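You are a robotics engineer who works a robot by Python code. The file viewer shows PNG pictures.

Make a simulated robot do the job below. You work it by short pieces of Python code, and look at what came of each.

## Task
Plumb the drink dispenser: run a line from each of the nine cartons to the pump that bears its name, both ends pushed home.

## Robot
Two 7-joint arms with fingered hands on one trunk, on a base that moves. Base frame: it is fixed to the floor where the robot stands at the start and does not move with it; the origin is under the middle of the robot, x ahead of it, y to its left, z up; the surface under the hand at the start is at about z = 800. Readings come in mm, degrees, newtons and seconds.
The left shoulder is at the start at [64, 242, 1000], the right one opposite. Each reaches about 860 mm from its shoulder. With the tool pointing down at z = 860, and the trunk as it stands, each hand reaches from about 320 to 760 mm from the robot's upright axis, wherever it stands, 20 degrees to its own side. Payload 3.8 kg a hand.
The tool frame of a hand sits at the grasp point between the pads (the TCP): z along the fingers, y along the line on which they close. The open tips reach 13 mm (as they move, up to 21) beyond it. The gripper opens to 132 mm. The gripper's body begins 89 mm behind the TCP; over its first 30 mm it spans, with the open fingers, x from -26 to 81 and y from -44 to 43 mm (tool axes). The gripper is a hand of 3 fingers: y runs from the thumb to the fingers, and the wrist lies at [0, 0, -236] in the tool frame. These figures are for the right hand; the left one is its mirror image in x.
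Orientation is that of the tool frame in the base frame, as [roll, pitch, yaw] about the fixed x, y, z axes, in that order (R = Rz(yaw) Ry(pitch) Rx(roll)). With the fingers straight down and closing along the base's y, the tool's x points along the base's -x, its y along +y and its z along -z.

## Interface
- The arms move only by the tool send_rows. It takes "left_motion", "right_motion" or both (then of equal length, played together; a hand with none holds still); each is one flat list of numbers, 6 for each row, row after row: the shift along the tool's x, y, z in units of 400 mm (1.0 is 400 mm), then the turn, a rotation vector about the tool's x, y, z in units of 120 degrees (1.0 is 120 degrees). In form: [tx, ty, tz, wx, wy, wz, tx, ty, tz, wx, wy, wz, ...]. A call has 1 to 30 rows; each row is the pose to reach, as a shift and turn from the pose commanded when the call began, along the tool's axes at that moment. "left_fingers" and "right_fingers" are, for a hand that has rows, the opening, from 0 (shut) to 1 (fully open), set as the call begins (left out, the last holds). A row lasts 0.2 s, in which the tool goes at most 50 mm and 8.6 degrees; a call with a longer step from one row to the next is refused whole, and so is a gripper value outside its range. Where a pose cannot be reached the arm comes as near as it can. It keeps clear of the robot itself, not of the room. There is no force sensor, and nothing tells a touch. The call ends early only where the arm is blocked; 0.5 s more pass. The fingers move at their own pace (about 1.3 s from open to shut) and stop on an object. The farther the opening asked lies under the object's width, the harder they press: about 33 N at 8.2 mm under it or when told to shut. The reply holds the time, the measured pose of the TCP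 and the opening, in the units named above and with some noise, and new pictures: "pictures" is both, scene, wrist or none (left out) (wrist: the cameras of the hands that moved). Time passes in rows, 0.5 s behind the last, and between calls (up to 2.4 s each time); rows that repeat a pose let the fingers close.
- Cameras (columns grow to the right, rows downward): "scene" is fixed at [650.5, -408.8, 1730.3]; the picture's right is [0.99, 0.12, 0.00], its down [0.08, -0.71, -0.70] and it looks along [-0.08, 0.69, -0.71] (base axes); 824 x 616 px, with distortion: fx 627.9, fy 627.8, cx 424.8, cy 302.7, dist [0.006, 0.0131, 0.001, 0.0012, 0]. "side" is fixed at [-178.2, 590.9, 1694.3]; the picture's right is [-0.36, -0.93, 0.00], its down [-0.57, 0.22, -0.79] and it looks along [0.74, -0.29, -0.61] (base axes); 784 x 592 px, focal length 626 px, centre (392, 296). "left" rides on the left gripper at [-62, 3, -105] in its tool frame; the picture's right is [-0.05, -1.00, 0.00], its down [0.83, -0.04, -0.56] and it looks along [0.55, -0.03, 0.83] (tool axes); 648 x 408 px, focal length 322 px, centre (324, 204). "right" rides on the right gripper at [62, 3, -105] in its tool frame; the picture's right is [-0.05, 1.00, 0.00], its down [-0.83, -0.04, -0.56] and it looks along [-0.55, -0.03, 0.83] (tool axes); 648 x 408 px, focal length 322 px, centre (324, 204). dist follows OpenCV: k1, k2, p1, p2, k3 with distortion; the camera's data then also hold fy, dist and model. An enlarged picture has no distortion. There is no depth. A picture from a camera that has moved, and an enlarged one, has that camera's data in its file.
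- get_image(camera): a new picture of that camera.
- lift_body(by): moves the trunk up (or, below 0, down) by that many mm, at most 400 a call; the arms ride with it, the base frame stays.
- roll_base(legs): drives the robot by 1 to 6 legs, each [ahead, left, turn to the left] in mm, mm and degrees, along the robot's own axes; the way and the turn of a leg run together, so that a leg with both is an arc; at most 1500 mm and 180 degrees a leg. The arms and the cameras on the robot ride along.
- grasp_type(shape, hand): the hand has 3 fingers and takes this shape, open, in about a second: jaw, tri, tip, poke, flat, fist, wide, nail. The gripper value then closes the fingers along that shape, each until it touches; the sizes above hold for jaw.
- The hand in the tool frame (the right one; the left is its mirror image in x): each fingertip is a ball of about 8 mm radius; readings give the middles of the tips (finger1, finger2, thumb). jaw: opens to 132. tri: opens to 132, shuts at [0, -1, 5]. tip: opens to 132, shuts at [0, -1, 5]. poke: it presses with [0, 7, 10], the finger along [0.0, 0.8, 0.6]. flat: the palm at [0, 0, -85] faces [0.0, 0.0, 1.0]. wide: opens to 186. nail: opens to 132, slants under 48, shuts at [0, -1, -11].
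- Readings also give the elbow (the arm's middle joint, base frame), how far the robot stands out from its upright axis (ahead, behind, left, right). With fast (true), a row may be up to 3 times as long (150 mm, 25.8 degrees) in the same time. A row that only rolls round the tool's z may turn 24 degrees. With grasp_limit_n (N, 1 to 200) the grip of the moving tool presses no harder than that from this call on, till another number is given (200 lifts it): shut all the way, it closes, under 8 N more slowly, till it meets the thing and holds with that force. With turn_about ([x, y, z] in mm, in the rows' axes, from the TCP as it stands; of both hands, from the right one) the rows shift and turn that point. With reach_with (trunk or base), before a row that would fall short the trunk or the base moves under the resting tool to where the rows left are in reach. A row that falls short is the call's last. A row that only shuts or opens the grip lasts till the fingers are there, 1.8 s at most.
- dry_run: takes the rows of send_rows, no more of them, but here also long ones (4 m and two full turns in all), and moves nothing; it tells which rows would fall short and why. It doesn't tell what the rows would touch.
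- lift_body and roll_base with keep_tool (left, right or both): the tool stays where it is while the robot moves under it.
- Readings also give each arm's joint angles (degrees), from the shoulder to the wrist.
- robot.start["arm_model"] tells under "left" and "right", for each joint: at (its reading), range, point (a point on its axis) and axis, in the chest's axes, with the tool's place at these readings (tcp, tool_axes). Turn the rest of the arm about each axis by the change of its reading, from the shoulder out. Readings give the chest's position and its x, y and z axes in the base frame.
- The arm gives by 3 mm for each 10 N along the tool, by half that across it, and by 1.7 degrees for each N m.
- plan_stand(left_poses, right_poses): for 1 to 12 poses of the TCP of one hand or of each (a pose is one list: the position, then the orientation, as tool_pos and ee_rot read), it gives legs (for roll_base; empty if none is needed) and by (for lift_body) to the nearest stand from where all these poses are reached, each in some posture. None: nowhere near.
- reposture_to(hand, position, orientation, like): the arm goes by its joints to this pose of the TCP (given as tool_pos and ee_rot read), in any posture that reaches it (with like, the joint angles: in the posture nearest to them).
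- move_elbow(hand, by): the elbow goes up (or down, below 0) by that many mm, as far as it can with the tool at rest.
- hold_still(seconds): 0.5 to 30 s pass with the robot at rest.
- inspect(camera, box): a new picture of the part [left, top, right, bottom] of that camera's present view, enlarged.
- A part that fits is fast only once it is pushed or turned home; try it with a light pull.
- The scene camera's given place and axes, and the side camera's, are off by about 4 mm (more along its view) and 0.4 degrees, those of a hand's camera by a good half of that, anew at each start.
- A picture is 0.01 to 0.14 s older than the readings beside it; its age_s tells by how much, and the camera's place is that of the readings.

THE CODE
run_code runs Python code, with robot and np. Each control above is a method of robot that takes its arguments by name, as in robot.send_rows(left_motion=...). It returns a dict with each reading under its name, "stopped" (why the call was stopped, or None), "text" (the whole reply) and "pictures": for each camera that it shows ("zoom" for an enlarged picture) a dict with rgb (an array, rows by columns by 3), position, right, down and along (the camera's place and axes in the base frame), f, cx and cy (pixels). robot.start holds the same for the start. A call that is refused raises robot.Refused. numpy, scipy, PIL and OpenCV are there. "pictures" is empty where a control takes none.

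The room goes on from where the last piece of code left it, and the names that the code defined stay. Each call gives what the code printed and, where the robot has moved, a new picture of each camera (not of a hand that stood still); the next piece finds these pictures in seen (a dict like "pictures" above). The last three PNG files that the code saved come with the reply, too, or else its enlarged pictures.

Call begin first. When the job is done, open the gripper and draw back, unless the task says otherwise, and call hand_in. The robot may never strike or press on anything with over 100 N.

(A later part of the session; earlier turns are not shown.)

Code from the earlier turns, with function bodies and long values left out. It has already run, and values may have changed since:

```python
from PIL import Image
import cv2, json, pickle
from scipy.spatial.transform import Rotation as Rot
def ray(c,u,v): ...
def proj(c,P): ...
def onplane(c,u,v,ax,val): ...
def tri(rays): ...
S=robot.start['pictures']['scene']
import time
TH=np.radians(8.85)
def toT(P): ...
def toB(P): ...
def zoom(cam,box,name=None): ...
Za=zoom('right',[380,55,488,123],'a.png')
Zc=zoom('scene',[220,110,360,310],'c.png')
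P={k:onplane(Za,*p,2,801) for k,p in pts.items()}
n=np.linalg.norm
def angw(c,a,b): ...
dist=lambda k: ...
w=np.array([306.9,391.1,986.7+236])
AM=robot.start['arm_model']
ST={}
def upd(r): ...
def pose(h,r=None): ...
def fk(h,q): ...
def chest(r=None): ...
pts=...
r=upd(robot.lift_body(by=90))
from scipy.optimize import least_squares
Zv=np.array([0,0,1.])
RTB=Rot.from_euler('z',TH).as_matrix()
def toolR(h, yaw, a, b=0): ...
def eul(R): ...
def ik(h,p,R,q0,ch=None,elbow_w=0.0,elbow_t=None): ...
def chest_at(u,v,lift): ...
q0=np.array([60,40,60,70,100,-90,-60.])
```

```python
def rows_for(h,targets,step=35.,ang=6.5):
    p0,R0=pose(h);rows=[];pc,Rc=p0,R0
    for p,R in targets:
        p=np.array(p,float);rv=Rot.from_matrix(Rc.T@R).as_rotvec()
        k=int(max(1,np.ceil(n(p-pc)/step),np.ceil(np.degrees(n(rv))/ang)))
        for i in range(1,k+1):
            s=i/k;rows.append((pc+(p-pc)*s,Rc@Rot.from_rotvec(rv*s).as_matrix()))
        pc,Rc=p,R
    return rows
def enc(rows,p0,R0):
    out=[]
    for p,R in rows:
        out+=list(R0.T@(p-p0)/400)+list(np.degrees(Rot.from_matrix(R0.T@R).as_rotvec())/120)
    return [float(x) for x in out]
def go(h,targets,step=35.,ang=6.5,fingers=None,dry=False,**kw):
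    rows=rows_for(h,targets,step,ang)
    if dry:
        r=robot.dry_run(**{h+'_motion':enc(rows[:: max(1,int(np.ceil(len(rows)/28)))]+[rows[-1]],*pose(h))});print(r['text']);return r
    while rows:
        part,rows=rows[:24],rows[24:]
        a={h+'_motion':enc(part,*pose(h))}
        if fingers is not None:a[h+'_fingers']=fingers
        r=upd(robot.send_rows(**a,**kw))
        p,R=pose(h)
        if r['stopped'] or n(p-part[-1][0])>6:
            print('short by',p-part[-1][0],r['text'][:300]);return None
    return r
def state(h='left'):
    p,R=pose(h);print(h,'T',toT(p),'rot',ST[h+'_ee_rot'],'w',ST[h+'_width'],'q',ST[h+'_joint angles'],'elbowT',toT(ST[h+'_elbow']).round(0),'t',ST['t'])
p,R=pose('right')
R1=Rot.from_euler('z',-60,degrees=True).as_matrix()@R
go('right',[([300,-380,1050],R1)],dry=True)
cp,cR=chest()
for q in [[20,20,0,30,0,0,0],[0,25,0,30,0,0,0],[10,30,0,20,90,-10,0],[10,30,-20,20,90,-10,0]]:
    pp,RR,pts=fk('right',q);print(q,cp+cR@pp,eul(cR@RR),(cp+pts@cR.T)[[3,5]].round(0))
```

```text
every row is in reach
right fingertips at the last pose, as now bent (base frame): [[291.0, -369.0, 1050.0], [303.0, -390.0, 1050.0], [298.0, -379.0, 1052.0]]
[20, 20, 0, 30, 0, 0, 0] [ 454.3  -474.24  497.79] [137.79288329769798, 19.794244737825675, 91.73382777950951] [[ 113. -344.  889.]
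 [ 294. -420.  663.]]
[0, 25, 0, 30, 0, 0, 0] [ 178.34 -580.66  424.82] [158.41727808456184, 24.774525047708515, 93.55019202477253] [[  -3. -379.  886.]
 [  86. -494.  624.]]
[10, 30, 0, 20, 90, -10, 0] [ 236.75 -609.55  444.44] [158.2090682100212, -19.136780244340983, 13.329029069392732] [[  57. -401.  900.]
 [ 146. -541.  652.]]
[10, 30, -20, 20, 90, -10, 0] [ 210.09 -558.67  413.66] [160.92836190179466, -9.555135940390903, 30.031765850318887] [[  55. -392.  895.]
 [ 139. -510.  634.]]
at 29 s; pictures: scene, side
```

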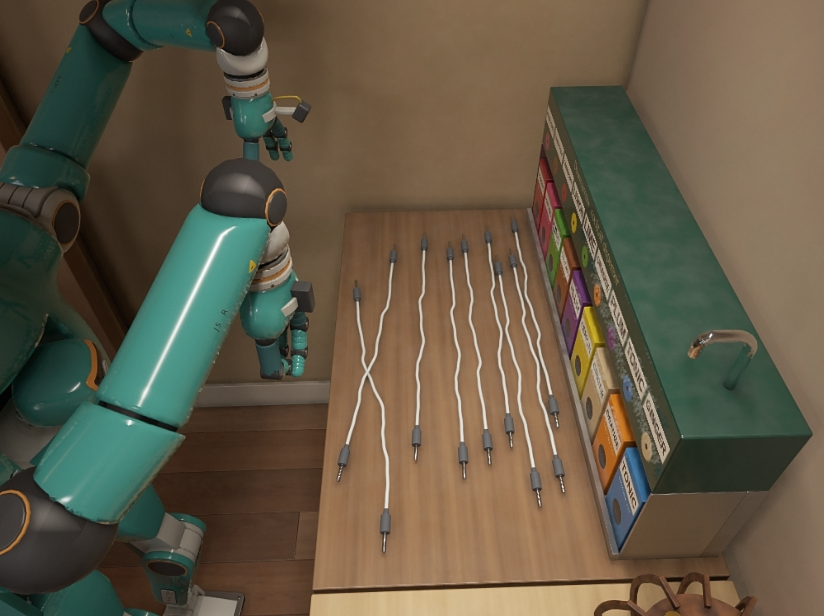

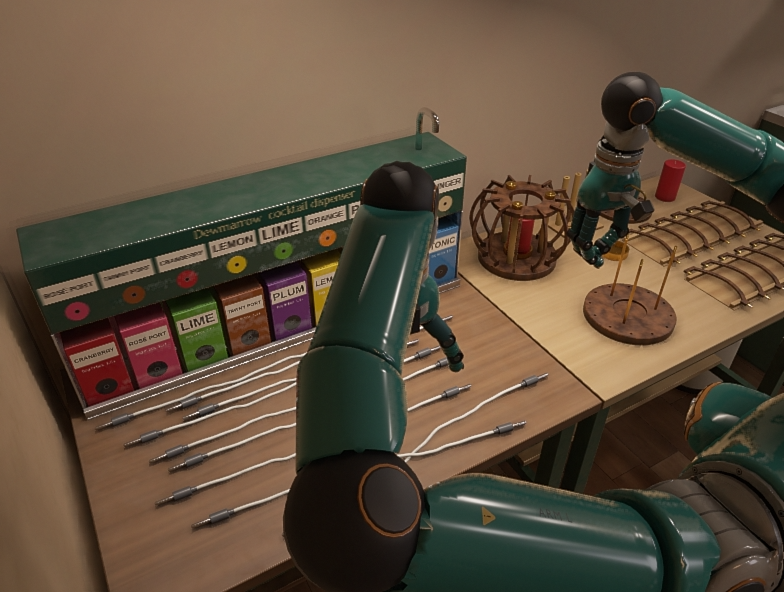

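```python
R2=Rot.from_euler('z',-90,degrees=True).as_matrix()@R
go('right',[([300,-380,1050],R1),([200,-480,800],R2)]);state('right')
go('right',[([20,-480,480],R2)],dry=True)
```

```text
right T [ 123.8  -503.54  801.9 ] rot [179.8, -0.3, 89.6] w 0.0 q [51.0, 111.7, -94.6, 126.4, 76.5, -38.0, 32.4] elbowT [ -53. -551. 1276.] t 36.2
every row is in reach
right fingertips at the last pose, as now bent (base frame): [[18.0, -470.0, 477.0], [18.0, -494.0, 477.0], [19.0, -482.0, 480.0]]
at 36 s; pictures: scene, right, side
```

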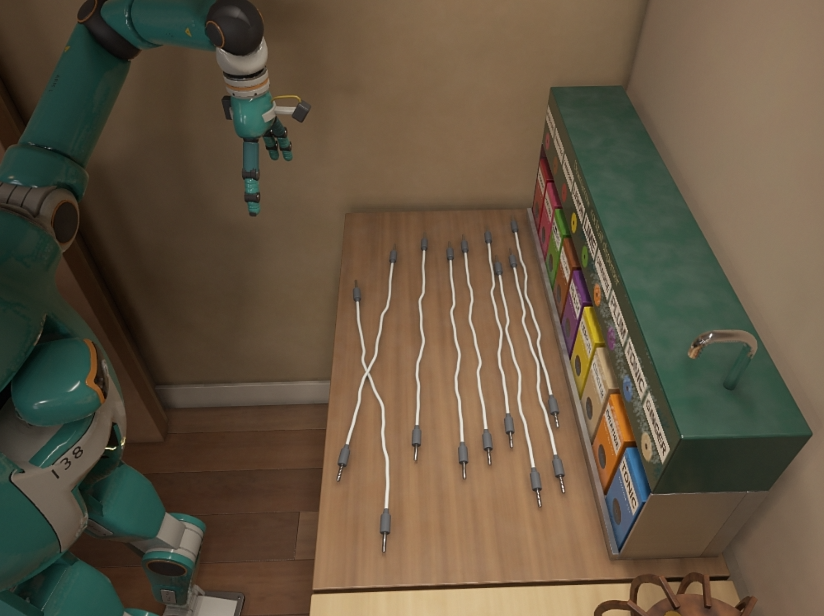

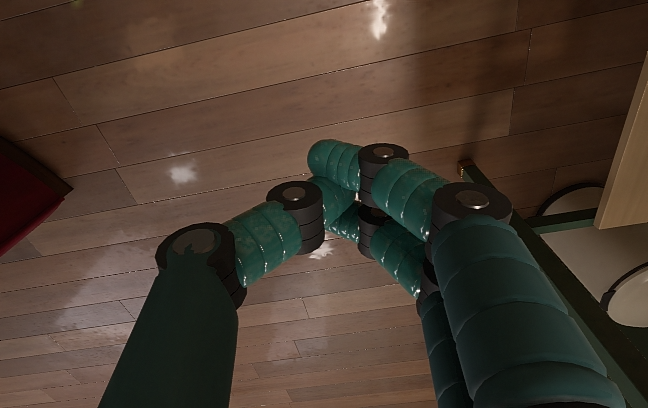

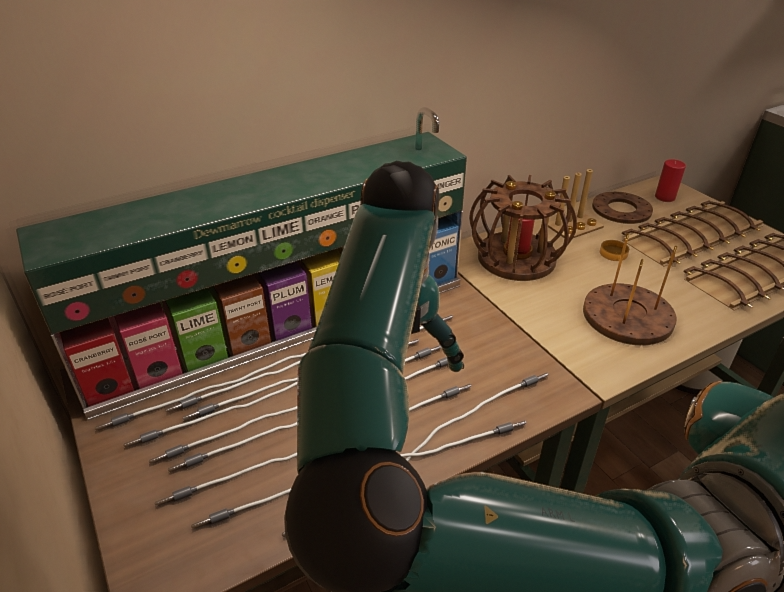

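```python
c=seen['right'];print('red',onplane(c,72,188,2,400),onplane(c,72,188,2,0),'table',onplane(c,594,226,2,790),'leg',onplane(c,462,165,2,0))
go('right',[([30,-470,520],R2)]);state('right')
pL=np.array([470,220,1060.]);RL=toolR('left',-8.85,15)
q,e,el=ik('left',pL,RL,np.array([80,45,-85,80,100,-80,-40.]));print(q,e,el)
r=upd(robot.reposture_to(hand='left',position=list(map(float,pL)),orientation=eul(RL),like=[float(x) for x in q]));print(r['text'])
```

```text
red [-272.6  -689.47  400.  ] [-645.71 -904.5     0.  ] table [ 322.56 -513.8   790.  ] leg [ 611.23 -893.96    0.  ]
right T [ -47.74 -471.06  519.5 ] rot [-180.0, -0.1, 90.4] w 0.0 q [8.1, 71.5, -88.5, 89.8, 5.0, -18.5, 86.9] elbowT [ -64. -536. 1048.] t 40.7
[105.05  74.23 -83.46 112.79  94.65 -78.25 -28.63] 0.003614388826238576 [ 233.69  462.07 1301.81]
t: 46.0
left_tool_pos: [470.5, 220.0, 1058.5]
left_ee_rot: [179.8, -15.0, -0.1]
left_width: 131.6
left_shape: jaw
left_fingertips: [[-12.4, 73.9, 5.7], [11.8, 74.3, 4.9], [0.1, -75.2, 3.7]]
left_joint angles: [101.8, 74.1, -79.3, 112.9, 93.7, -80.0, -28.6]
left_elbow: [234.4, 465.2, 1293.5]
right_tool_pos: [26.0, -472.8, 521.7]
right_ee_rot: [-179.7, 0.0, 90.3]
right_width: 0.0
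right_shape: jaw
right_fingertips: [[12.4, 0.0, 3.8], [-11.9, 0.0, 3.8], [-0.5, 1.1, 1.0]]
right_joint angles: [9.3, 71.6, -90.0, 90.0, 4.9, -18.6, 87.7]
right_elbow: [25.1, -538.4, 1049.7]
trunk travel left (down, up): [-480.0, 2.0]
robot x, y, heading: [4.1, -1.5, -0.2]
stands out: [493.0, 280.0, 536.0, 601.0]
chest position: [-16.3, 0.0, 1181.1]
chest axes: [[0.9913, 0.0, -0.1317], [0.0, 1.0, 0.0], [0.1317, 0.0, 0.9913]]
at 46 s; pictures: scene, right, left, side
```

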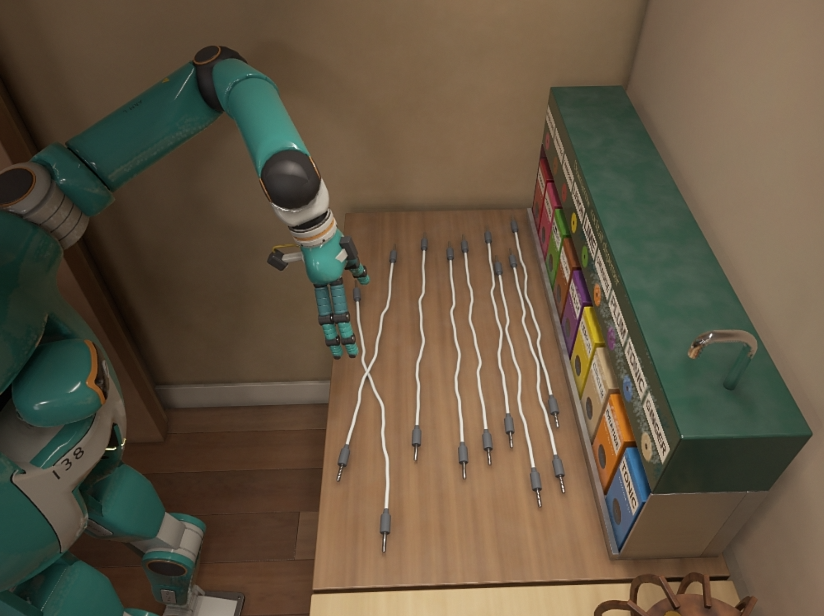

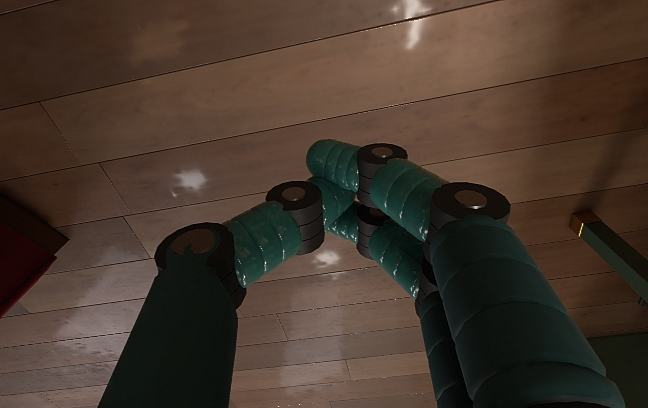

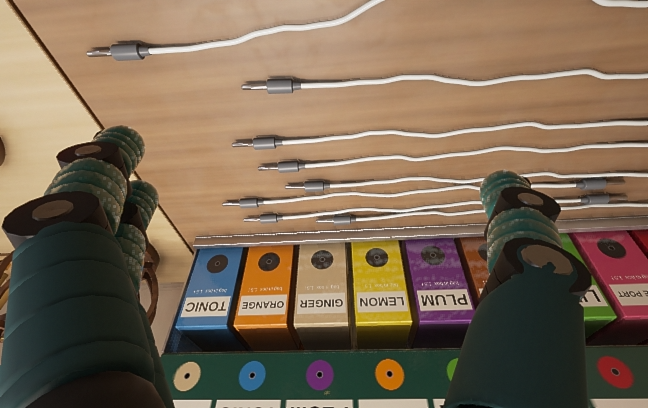

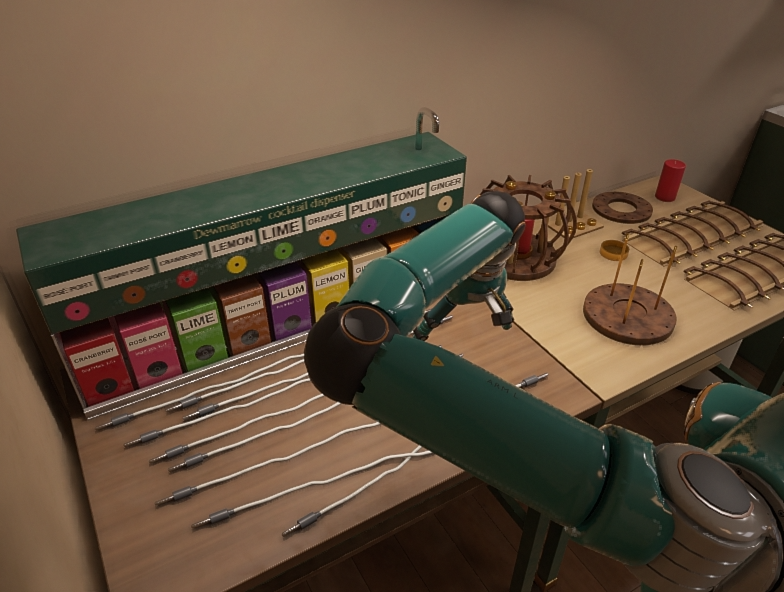

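```python
def drive(u,v,**kw):
    x,y,hd=ST['robot x, y, heading'];t=toB([u,v,0]);h=np.radians(hd)
    d=np.array([t[0]-x,t[1]-y]);loc=np.array([np.cos(h)*d[0]+np.sin(h)*d[1],-np.sin(h)*d[0]+np.cos(h)*d[1]])
    r=upd(robot.roll_base(legs=[[float(loc[0]),float(loc[1]),0.0]],**kw))
    x,y,hd=ST['robot x, y, heading'];print('base T',toT([x,y,0])[:2],hd,'stands out',ST['stands out']);return r
r=upd(robot.roll_base(legs=[[0,0,9.0]]));print(ST['robot x, y, heading'])
drive(255,110)
r=upd(robot.lift_body(by=-80));state();state('right');print(ST['stands out'],ST['chest position'])
```

```text
[-1.4, -0.6, 9.1]
base T [255.18 107.52] 8.8 stands out [492.0, 280.0, 535.0, 601.0]
left T [725.25 329.65 981.2 ] rot [-180.0, -15.4, 8.8] w 131.6 q [92.4, 76.3, -43.7, 123.6, 88.5, -99.2, -22.0] elbowT [ 541.  591. 1126.] t 53.9
right T [ 281.96 -363.3   441.3 ] rot [-179.6, -0.2, 99.4] w 0.0 q [-8.1, 67.3, -50.2, 91.1, 19.1, -20.3, 55.2] elbowT [ 236. -425.  970.] t 53.9
[492.0, 280.0, 551.0, 601.0] [268.3, 151.5, 1101.1]
at 54 s; pictures: scene, right, left, side
```

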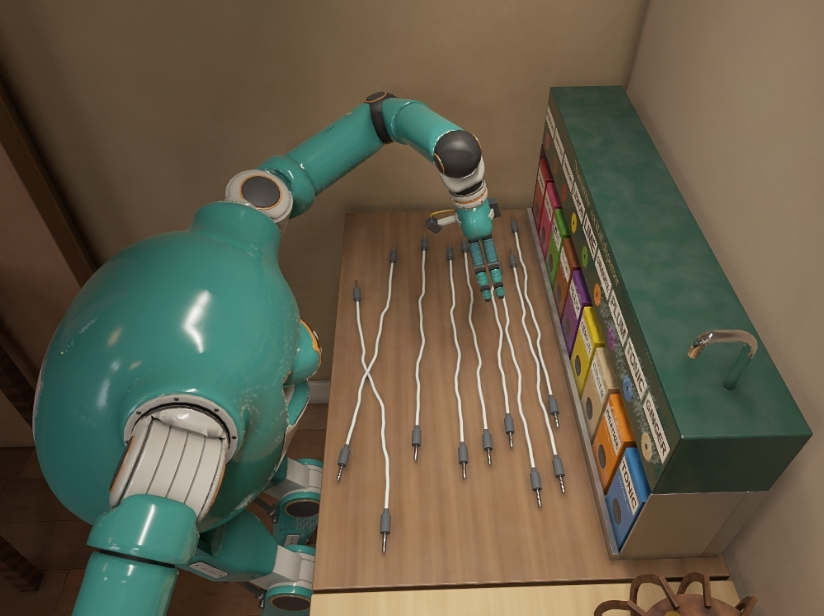

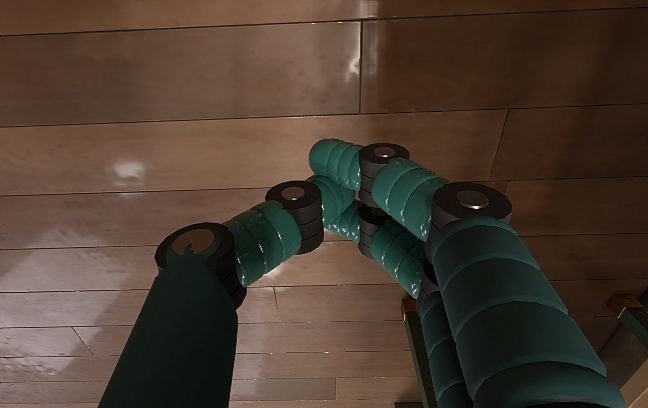

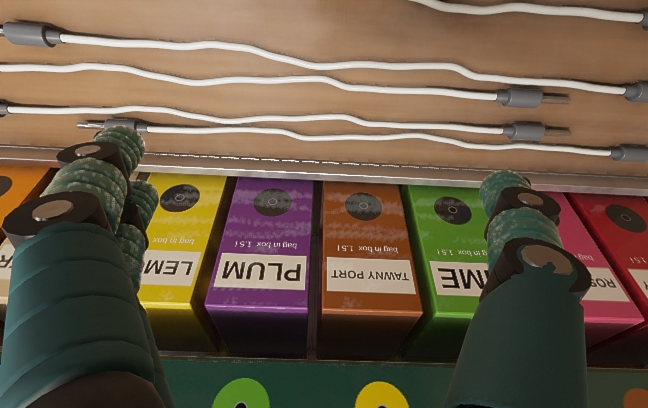

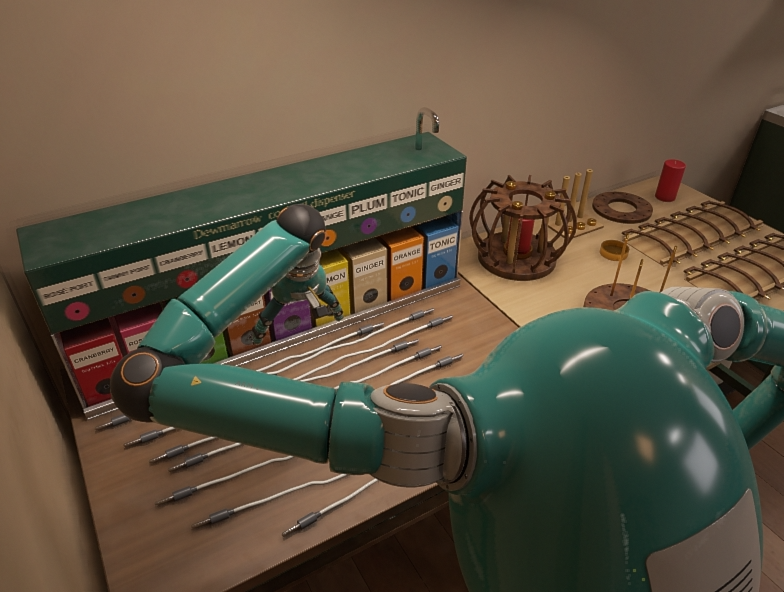

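```python
r=go('left',[(toB([740,290,1000]),toolR('left',0,25))],fingers=1.0);state()
def grab(cam):
    r=upd(robot.get_image(camera=cam));return r['pictures'][cam]
c=grab('left')
PORT={}
for i in range(9):
    PORT['p%d'%i]=toB([882.6,658-92.55*i,1030]);PORT['c%d'%i]=toB([883.5,658-92.55*i,848])
def zoomat(cam,c,P,mag=6,name=None):
    H,W=c['rgb'].shape[:2];u,v=proj(c,P) if len(P)==3 else P;w=W/mag;h=H/mag
    u=np.clip(u,w/2,W-w/2);v=np.clip(v,h/2,H-h/2)
    return zoom(cam,[u-w/2,v-h/2,u+w/2,v+h/2],name)
z1=zoomat('left',c,PORT['p4']);z2=zoomat('left',c,PORT['c4'])
s=grab('scene')
z3=zoomat('scene',s,PORT['p4']);z4=zoomat('scene',s,PORT['c4'])
Image.fromarray(np.hstack([z1['rgb'],z2['rgb']])).save('a.png');Image.fromarray(np.hstack([z3['rgb'],z4['rgb']])).save('b.png')
print(proj(z1,PORT['p4']),proj(z2,PORT['c4']),proj(z3,PORT['p4']),proj(z4,PORT['c4']))
r=robot.inspect(camera='left',box=[100,100,208,168]);print(r.keys(),r['text'])
p,R=pose('left')
for k in range(4):
    c=grab('left');p,R=pose('left');print(p,ST['left_ee_rot'],R.T@(c['position']-p),c['position'],np.round(R.T@c['along'],4).tolist(),np.round(c['along'],4).tolist())
```

```text
left T [740.25 288.85 998.8 ] rot [-179.9, -24.7, 8.7] w 131.6 q [96.8, 70.3, -45.4, 126.9, 80.0, -100.4, -14.4] elbowT [ 570.  567. 1128.] t 56.8
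[323.38 203.78] [324.52 203.92] [412.3  306.57] [412.07 306.53]
dict_keys(['stopped', 'text', '6.00 times; it has an f, cx and cy of its own', 'pictures']) 6.00 times; it has an f, cx and cy of its own
[687.  399.3 998.8] [-179.9, -24.7, 8.7] [ -63.25    3.73 -105.05] [ 587.4  380.1 1067.8] [0.555, -0.0288, 0.8313] [0.8372, 0.1587, -0.5233]
[687.  399.3 998.8] [-179.9, -24.7, 8.7] [ -63.25    3.73 -105.05] [ 587.4  380.1 1067.8] [0.555, -0.0288, 0.8313] [0.8372, 0.1587, -0.5233]
[687.  399.3 998.8] [-179.9, -24.7, 8.7] [ -63.25    3.73 -105.05] [ 587.4  380.1 1067.8] [0.555, -0.0289, 0.8313] [0.8372, 0.1588, -0.5233]
[687.  399.3 998.8] [-179.9, -24.7, 8.7] [ -63.25    3.73 -105.05] [ 587.4  380.1 1067.8] [0.555, -0.0289, 0.8313] [0.8372, 0.1588, -0.5233]
at 58 s; pictures: scene, left, side, a.png, b.png
```

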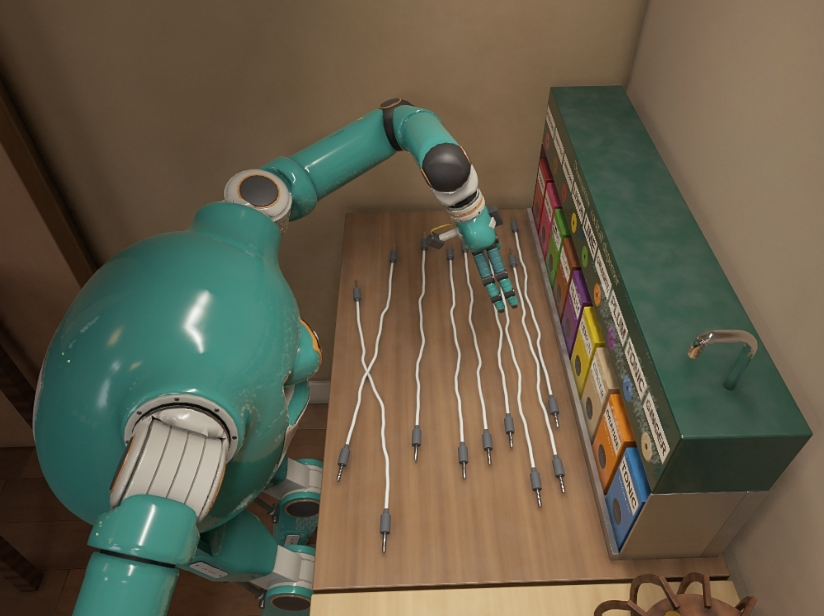

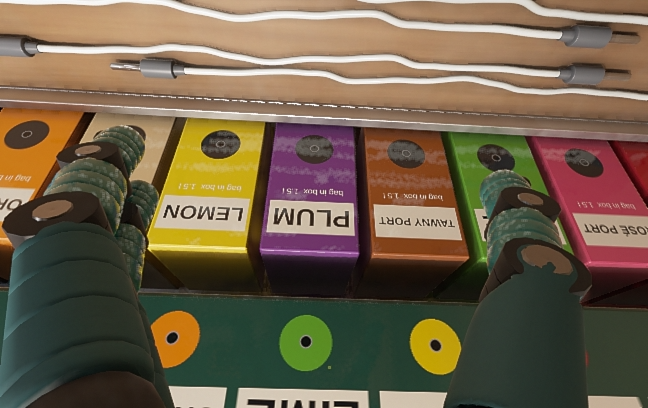

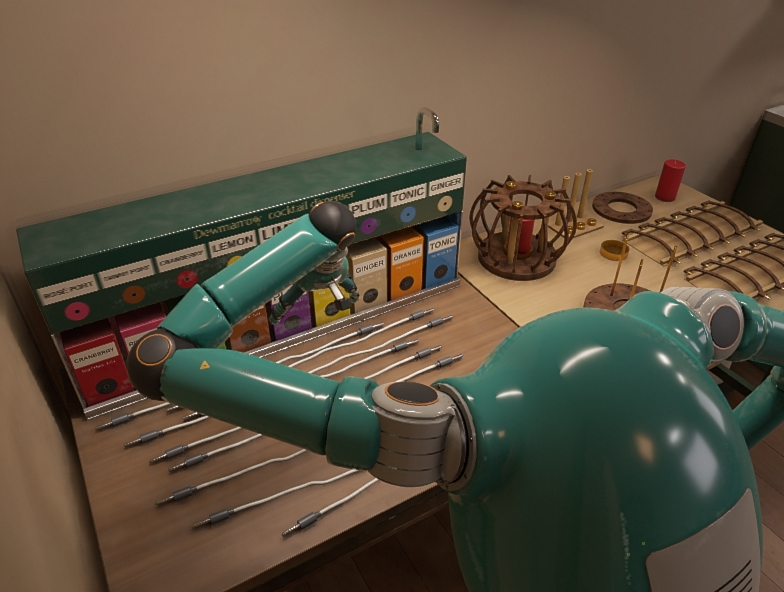

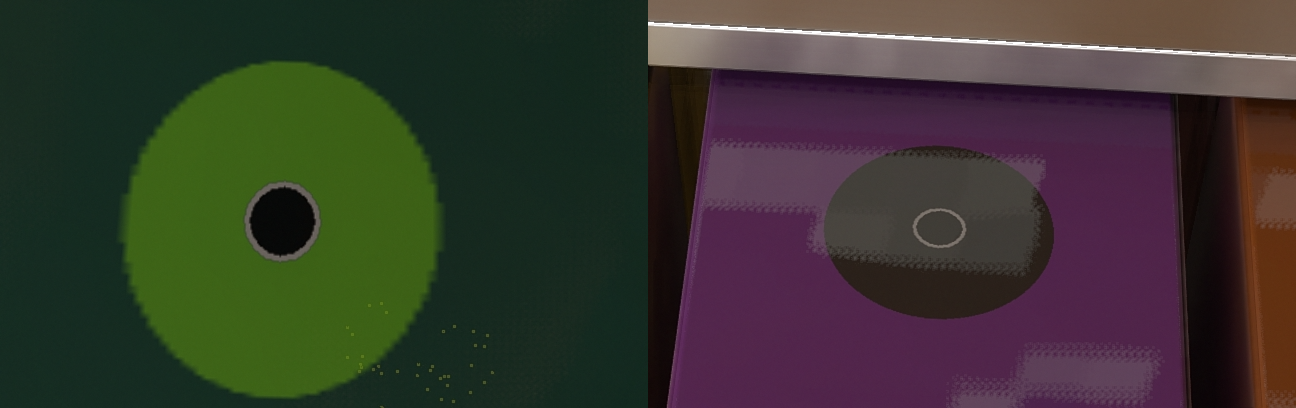

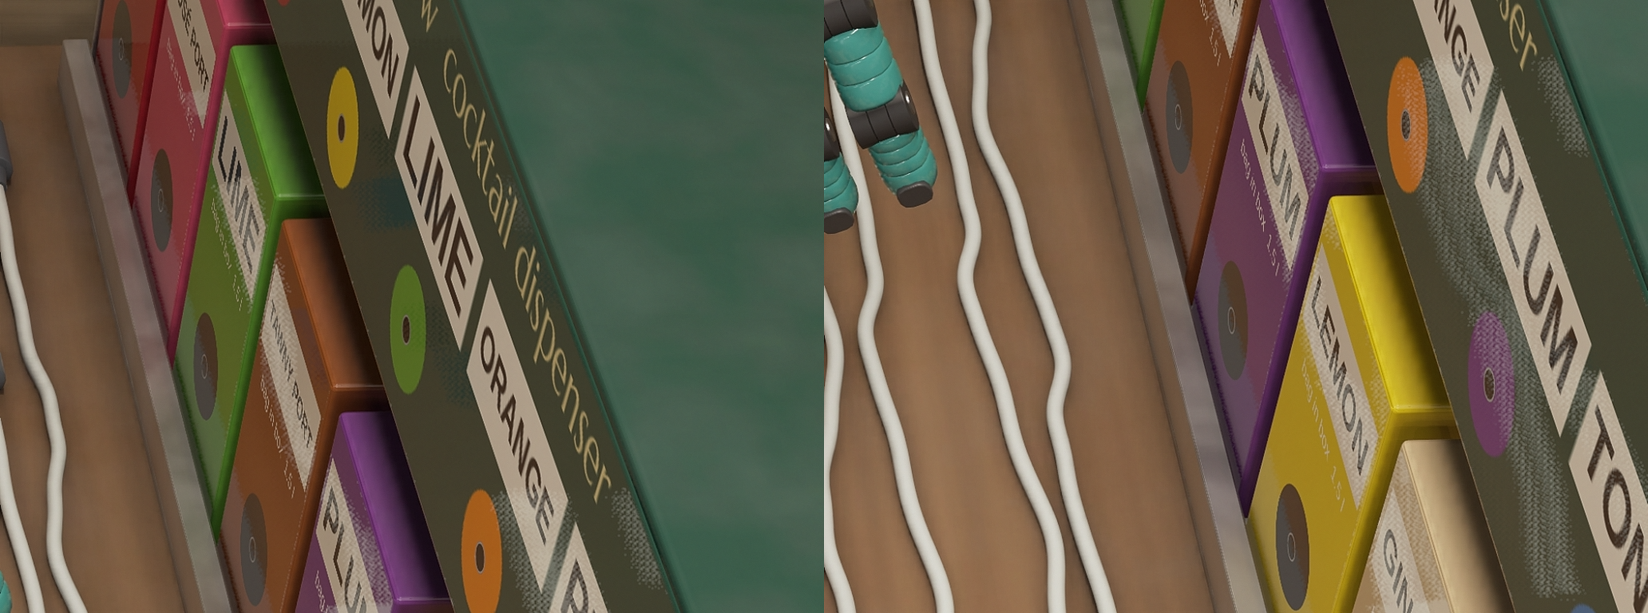

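```python
from scipy import ndimage as ndi
def projv(c,P):
    q=np.asarray(P,float)-c['position'];z=q@c['along']
    return np.stack([c['cx']+c['f']*(q@c['right'])/z,c['cy']+c['f']*(q@c['down'])/z],-1)
OFF=0.5  # pixel centre convention: index = coord-0.5
def rectify(z,P0,e1,e2,half1,half2,res):
    a=np.arange(-half1,half1+1e-6,res);b=np.arange(-half2,half2+1e-6,res)
    A,B=np.meshgrid(a,b);PP=P0+A[...,None]*e1+B[...,None]*e2
    uv=(projv(z,PP)-OFF).astype(np.float32)
    return cv2.remap(z['rgb'],uv[...,0],uv[...,1],cv2.INTER_LINEAR,borderMode=cv2.BORDER_REPLICATE)
EU=toB([1,0,0]);EV=toB([0,1,0])
def findring(z,P0,search=9.,res=0.1,rad=4.15):
    half=search+6;im=rectify(z,P0,-EV,-Zv,half,half,res)
    g=im.astype(np.float32).min(2);g=np.log(g+25)
    gs=cv2.GaussianBlur(g,(0,0),1.2);N=g.shape[0];m=int(round(6/res));K=N-2*m
    sc=[]
    for t in np.linspace(0,2*np.pi,48,endpoint=False):
        def at(r):
            M=np.float32([[1,0,-(m+r*np.cos(t)/res)],[0,1,-(m+r*np.sin(t)/res)]]);return cv2.warpAffine(gs,M,(K,K))
        c0=at(rad);sc.append(np.minimum(np.minimum(c0-at(rad-0.9),c0-at(rad+0.9)),0.5))
    sc=np.array(sc);s=np.clip(sc,-0.05,None).mean(0);s=cv2.GaussianBlur(s,(0,0),1.0)
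    j,i=np.unravel_index(s.argmax(),s.shape);mx=s[j,i]
    w=np.clip(s-0.85*mx,0,None);yy,xx=np.mgrid[:K,:K];w*=((yy-j)**2+(xx-i)**2<64)
    i,j=(w*xx).sum()/w.sum(),(w*yy).sum()/w.sum()
    frac=(sc[:,int(round(j)),int(round(i))]>0.04).mean()
    P=P0-EV*((i+m)*res-half)-Zv*((j+m)*res-half)
    vis=im.copy();cv2.circle(vis,(int(round(i+m)),int(round(j+m))),2,(255,0,0),-1);cv2.circle(vis,(int(round(i+m)),int(round(j+m))),56,(255,0,0),1)
    return P,float(mx),float(frac),vis
vs=[]
for z,k in[(z1,'p4'),(z2,'c4'),(z3,'p4'),(z4,'c4')]:
    P,mx,fr,v=findring(z,PORT[k],search=14);print(k,toT(P),mx,fr);vs.append(v)
Image.fromarray(np.hstack(vs)).save('a.png')
for k in range(6):
    upd(robot.hold_still(seconds=0.5));c=grab('left');p,R=pose('left');print(p,ST['left_ee_rot'],R.T@(c['position']-p),c['position'],np.round(c['along'],4).tolist())
```

```text
p4 [ 882.6   283.1  1032.03] 0.49880027770996094 1.0
c4 [883.5  282.47 853.63] 0.3893880546092987 1.0
p4 [ 882.6   288.12 1020.93] 0.2595815658569336 0.9791666666666666
c4 [883.5  288.85 840.24] 0.18513432145118713 0.9791666666666666
[686.9 399.4 998.6] [-179.9, -24.6, 8.7] [ -63.28    3.84 -105.08] [ 587.4  380.1 1067.8] [0.8372, 0.1586, -0.5233]
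[686.9 399.4 998.6] [-179.9, -24.6, 8.7] [ -63.28    3.84 -105.08] [ 587.4  380.1 1067.8] [0.8372, 0.1586, -0.5233]
[686.9 399.4 998.6] [-179.9, -24.6, 8.7] [ -63.28    3.84 -105.08] [ 587.4  380.1 1067.8] [0.8372, 0.1586, -0.5233]
[686.9 399.4 998.6] [-179.9, -24.6, 8.7] [ -63.28    3.84 -105.08] [ 587.4  380.1 1067.8] [0.8372, 0.1586, -0.5233]
[686.9 399.4 998.6] [-179.9, -24.6, 8.7] [ -63.28    3.84 -105.08] [ 587.4  380.1 1067.8] [0.8372, 0.1586, -0.5233]
[686.9 399.4 998.6] [-179.9, -24.6, 8.7] [ -63.28    3.84 -105.08] [ 587.4  380.1 1067.8] [0.8372, 0.1586, -0.5233]
at 63 s; pictures: scene, side, a.png
```

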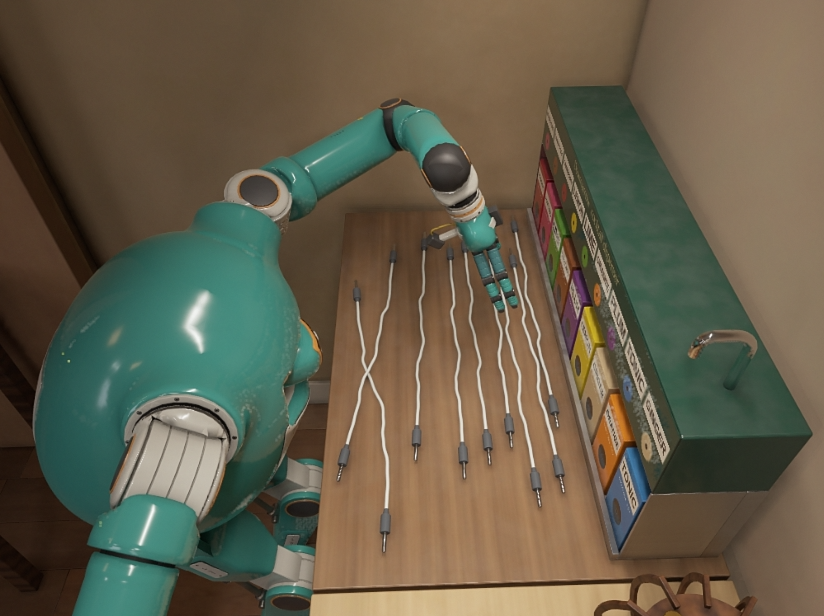

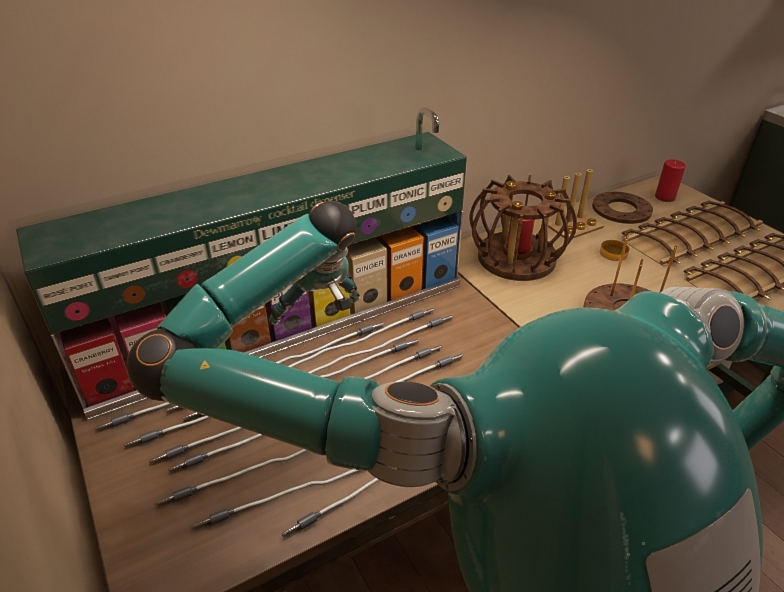

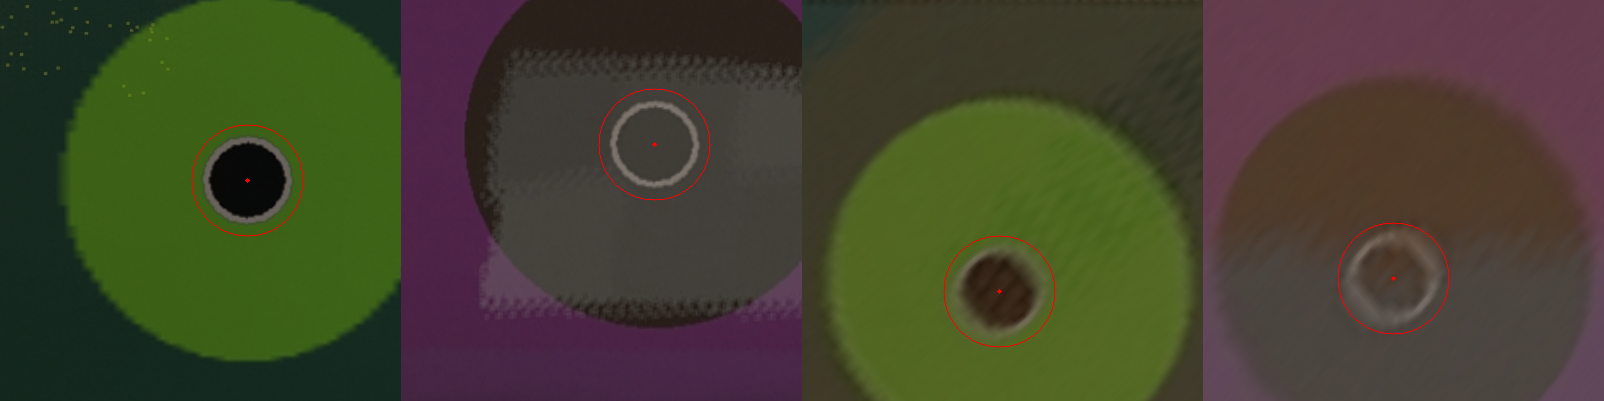

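```python
OBS=[]
def camonly(z): return {k:v for k,v in z.items() if k!='rgb'}
def collect(cam='left',keys=None,search=9.,verbose=True):
    c=grab(cam);H,W=c['rgb'].shape[:2];got=[]
    for k in keys or PORT:
        q=PORT[k]-c['position']
        if q@c['along']<40: continue
        u,v=proj(c,PORT[k])
        if not(15<u<W-15 and 15<v<H-15): continue
        if cam=='left' and n(q)>420: continue
        z=zoomat(cam,c,PORT[k])
        P,mx,fr,vis=findring(z,PORT[k],search=search)
        if fr>0.85 and mx>0.1:
            OBS.append(dict(cam=cam,k=k,c=camonly(z),uv=projv(z,P),tool=pose('left'),id=ST['t']));got.append(k)
    if verbose: print(cam,got)
for k in PORT: PORT[k]=PORT[k]+toB([0,-4.5,3])
t0=time.time()
poses=[([740,290,1000],0,25,0),([790,200,1020],0,20,0),([780,150,930],-20,30,0),([800,200,880],0,18,0),([780,330,900],25,25,0),([780,400,1030],25,15,10),([760,420,980],-25,35,-10),([800,480,880],0,18,0),([790,560,900],15,20,0),([790,560,1030],10,18,0),([740,480,1000],0,30,15),([700,300,1020],0,30,-15)]
for p,yw,a,b in poses:
    r=go('left',[(toB(p),toolR('left',yw,a,b))])
    if r is None: break
    upd(robot.hold_still(seconds=0.5));state();collect()
print(time.time()-t0,len(OBS))
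```

```text
left T [740.56 288.91 999.9 ] rot [180.0, -25.3, 8.8] w 131.6 q [96.6, 70.7, -45.1, 127.3, 79.8, -100.1, -14.5] elbowT [ 565.  568. 1129.] t 66.6
code13:25: RuntimeWarning: invalid value encountered in scalar divide
  i,j=(w*xx).sum()/w.sum(),(w*yy).sum()/w.sum()
Traceback (most recent call last):
  File "code14", line 23, in <module>
    upd(robot.hold_still(seconds=0.5));state();collect()
                                               ~~~~~~~^^
  File "code14", line 13, in collect
    P,mx,fr,vis=findring(z,PORT[k],search=search)
                ~~~~~~~~^^^^^^^^^^^^^^^^^^^^^^^^^
  File "code13", line 26, in findring
    frac=(sc[:,int(round(j)),int(round(i))]>0.04).mean()
                   ~~~~~^^^
ValueError: cannot convert float NaN to integer
at 68 s; pictures: scene, side, 082_zoom.png, 083_zoom.png, 084_zoom.png
```

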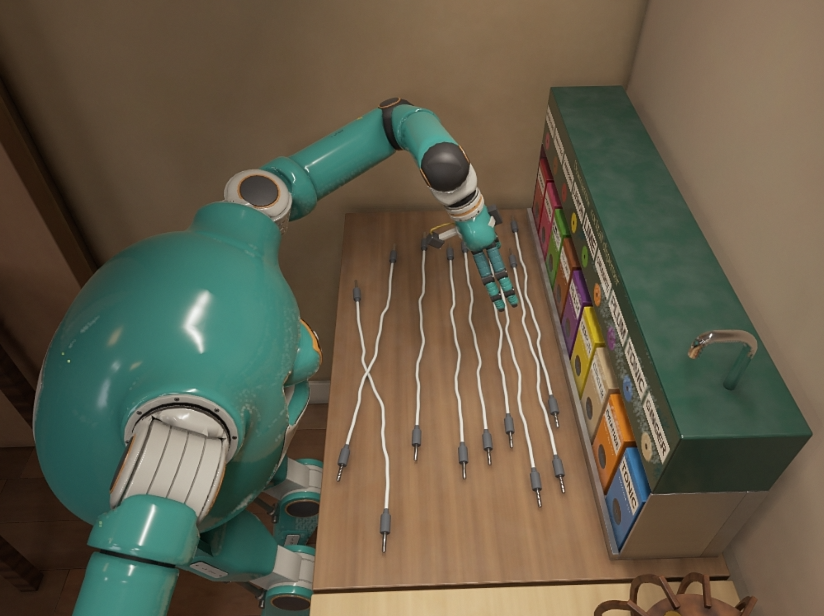

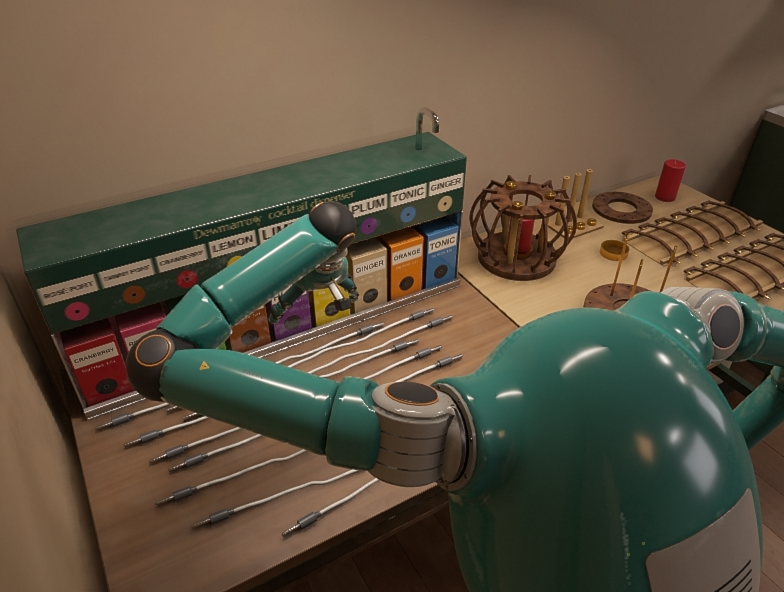

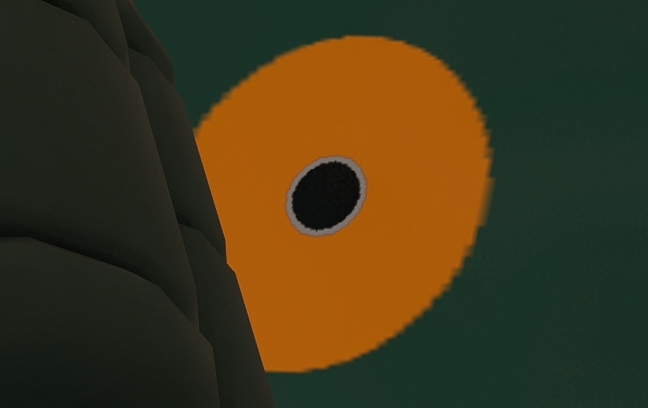

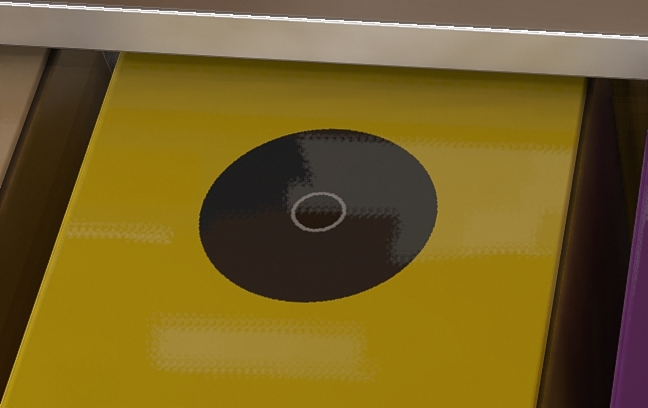

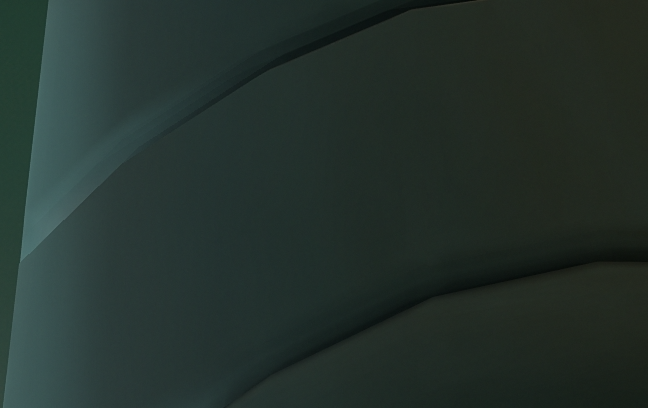

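```python
_fr=findring
def findring(z,P0,search=9.,res=0.1,rad=4.15):
    import warnings
    with warnings.catch_warnings():
        warnings.simplefilter('ignore')
        try: return _fr(z,P0,search,res,rad)
        except ValueError: return P0,0.,0.,np.zeros((301,301,3),np.uint8)
OBS=[];t0=time.time()
for p,yw,a,b in poses:
    r=go('left',[(toB(p),toolR('left',yw,a,b))])
    if r is None: break
    upd(robot.hold_still(seconds=0.5));state();collect()
print(time.time()-t0,len(OBS))
Image.fromarray(np.zeros((8,8,3),np.uint8)).save('a.png')
```

```text
left T [ 739.34  291.42 1001.2 ] rot [-179.9, -24.6, 8.8] w 131.6 q [96.6, 70.9, -45.0, 127.1, 80.4, -100.2, -14.8] elbowT [ 568.  567. 1130.] t 71.2
left ['c2', 'p3', 'c3', 'p4', 'c4', 'p5', 'c5']
left T [ 789.19  200.17 1017.4 ] rot [-179.9, -20.1, 9.1] w 131.6 q [111.5, 54.0, -57.0, 106.1, 81.6, -101.1, -15.1] elbowT [ 627.  476. 1153.] t 74.3
left ['c2', 'p3', 'c3', 'p4', 'c4', 'p5', 'c5', 'c6', 'c7']
left T [780.64 149.18 930.7 ] rot [179.8, -30.0, -11.1] w 131.6 q [100.9, 52.9, -62.3, 118.3, 64.1, -84.8, -23.0] elbowT [ 624.  484. 1101.] t 77.0
left ['c4', 'c5', 'c6', 'c7']
left T [799.1  200.75 881.  ] rot [-179.9, -18.4, 8.8] w 131.6 q [98.0, 51.6, -63.8, 107.3, 69.0, -90.5, -14.5] elbowT [ 628.  481. 1081.] t 79.2
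left ['c3', 'c4', 'c5', 'c6']
left T [782.39 331.98 901.6 ] rot [179.9, -24.6, 33.6] w 131.6 q [93.0, 68.9, -60.9, 119.9, 66.2, -95.1, 5.3] elbowT [ 572.  562. 1104.] t 81.4
left ['c2', 'c3', 'c4']
left T [ 778.37  397.18 1027.3 ] rot [-169.7, -14.7, 31.5] w 131.6 q [111.8, 74.6, -66.5, 103.6, 88.3, -106.8, -13.2] elbowT [ 559.  562. 1193.] t 84.0
left ['p1', 'c1', 'p2', 'c2', 'p3', 'c3', 'c4']
left T [759.3  420.29 983.5 ] rot [168.1, -34.5, -9.2] w 131.6 q [85.4, 108.3, -61.1, 119.3, 108.2, -46.7, -79.1] elbowT [ 390.  650. 1203.] t 87.6
left ['c1', 'c2', 'p3', 'c3', 'p4', 'c4', 'c5']
left T [801.6  477.46 878.  ] rot [-179.8, -17.9, 8.5] w 131.6 q [85.7, 89.4, -67.7, 105.5, 83.1, -66.3, -49.8] elbowT [ 478.  628. 1151.] t 90.5
left ['c0', 'c1', 'c2']
left T [788.23 559.29 899.7 ] rot [179.8, -19.8, 24.1] w 131.6 q [82.8, 98.1, -66.0, 103.6, 84.9, -65.1, -43.9] elbowT [ 440.  644. 1173.] t 92.4
left ['c0', 'c1']
left T [ 789.04  561.9  1031.2 ] rot [-179.9, -18.3, 18.8] w 131.6 q [93.6, 98.7, -56.5, 96.5, 94.1, -84.8, -56.6] elbowT [ 437.  638. 1198.] t 94.4
left ['p0', 'c0', 'p1', 'c1', 'c2', 'c3']
left T [ 741.5   481.45 1000.7 ] rot [-163.1, -28.7, 0.4] w 131.6 q [89.7, 102.5, -56.1, 129.7, 74.4, -80.7, -39.3] elbowT [ 418.  646. 1199.] t 96.7
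left ['c0', 'p1', 'c1', 'p2', 'c2', 'p3', 'c3']
left T [ 701.27  299.78 1018.6 ] rot [163.1, -28.9, 17.3] w 131.6 q [99.6, 93.3, -54.2, 139.7, 86.0, -71.0, -9.5] elbowT [ 465.  624. 1192.] t 99.9
left ['p3', 'c3', 'p4', 'c4', 'p5', 'c5']
102.18001294136047 65
at 101 s; pictures: scene, left, side, a.png
```

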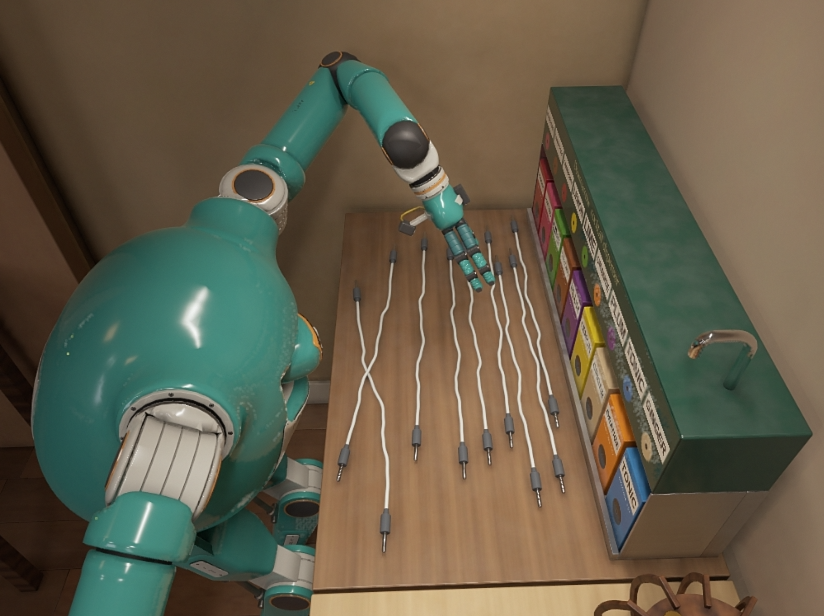

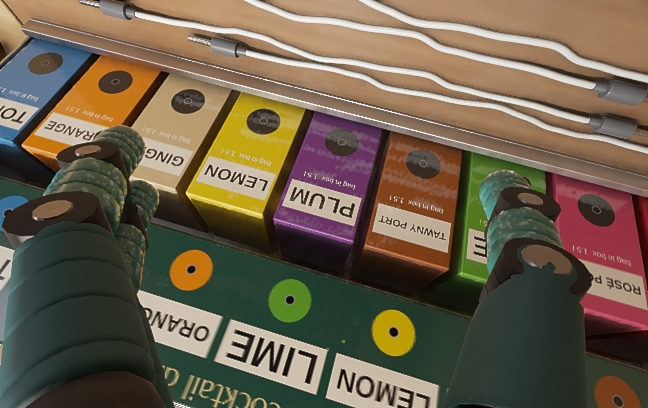

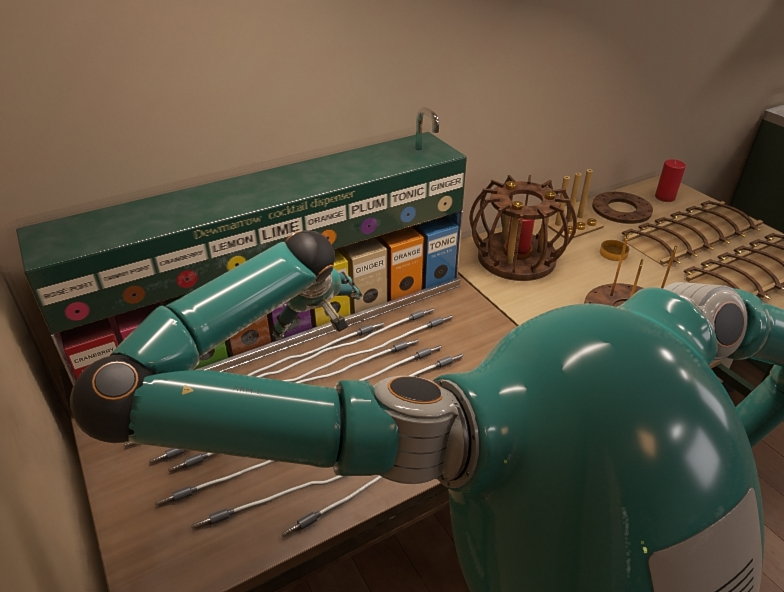

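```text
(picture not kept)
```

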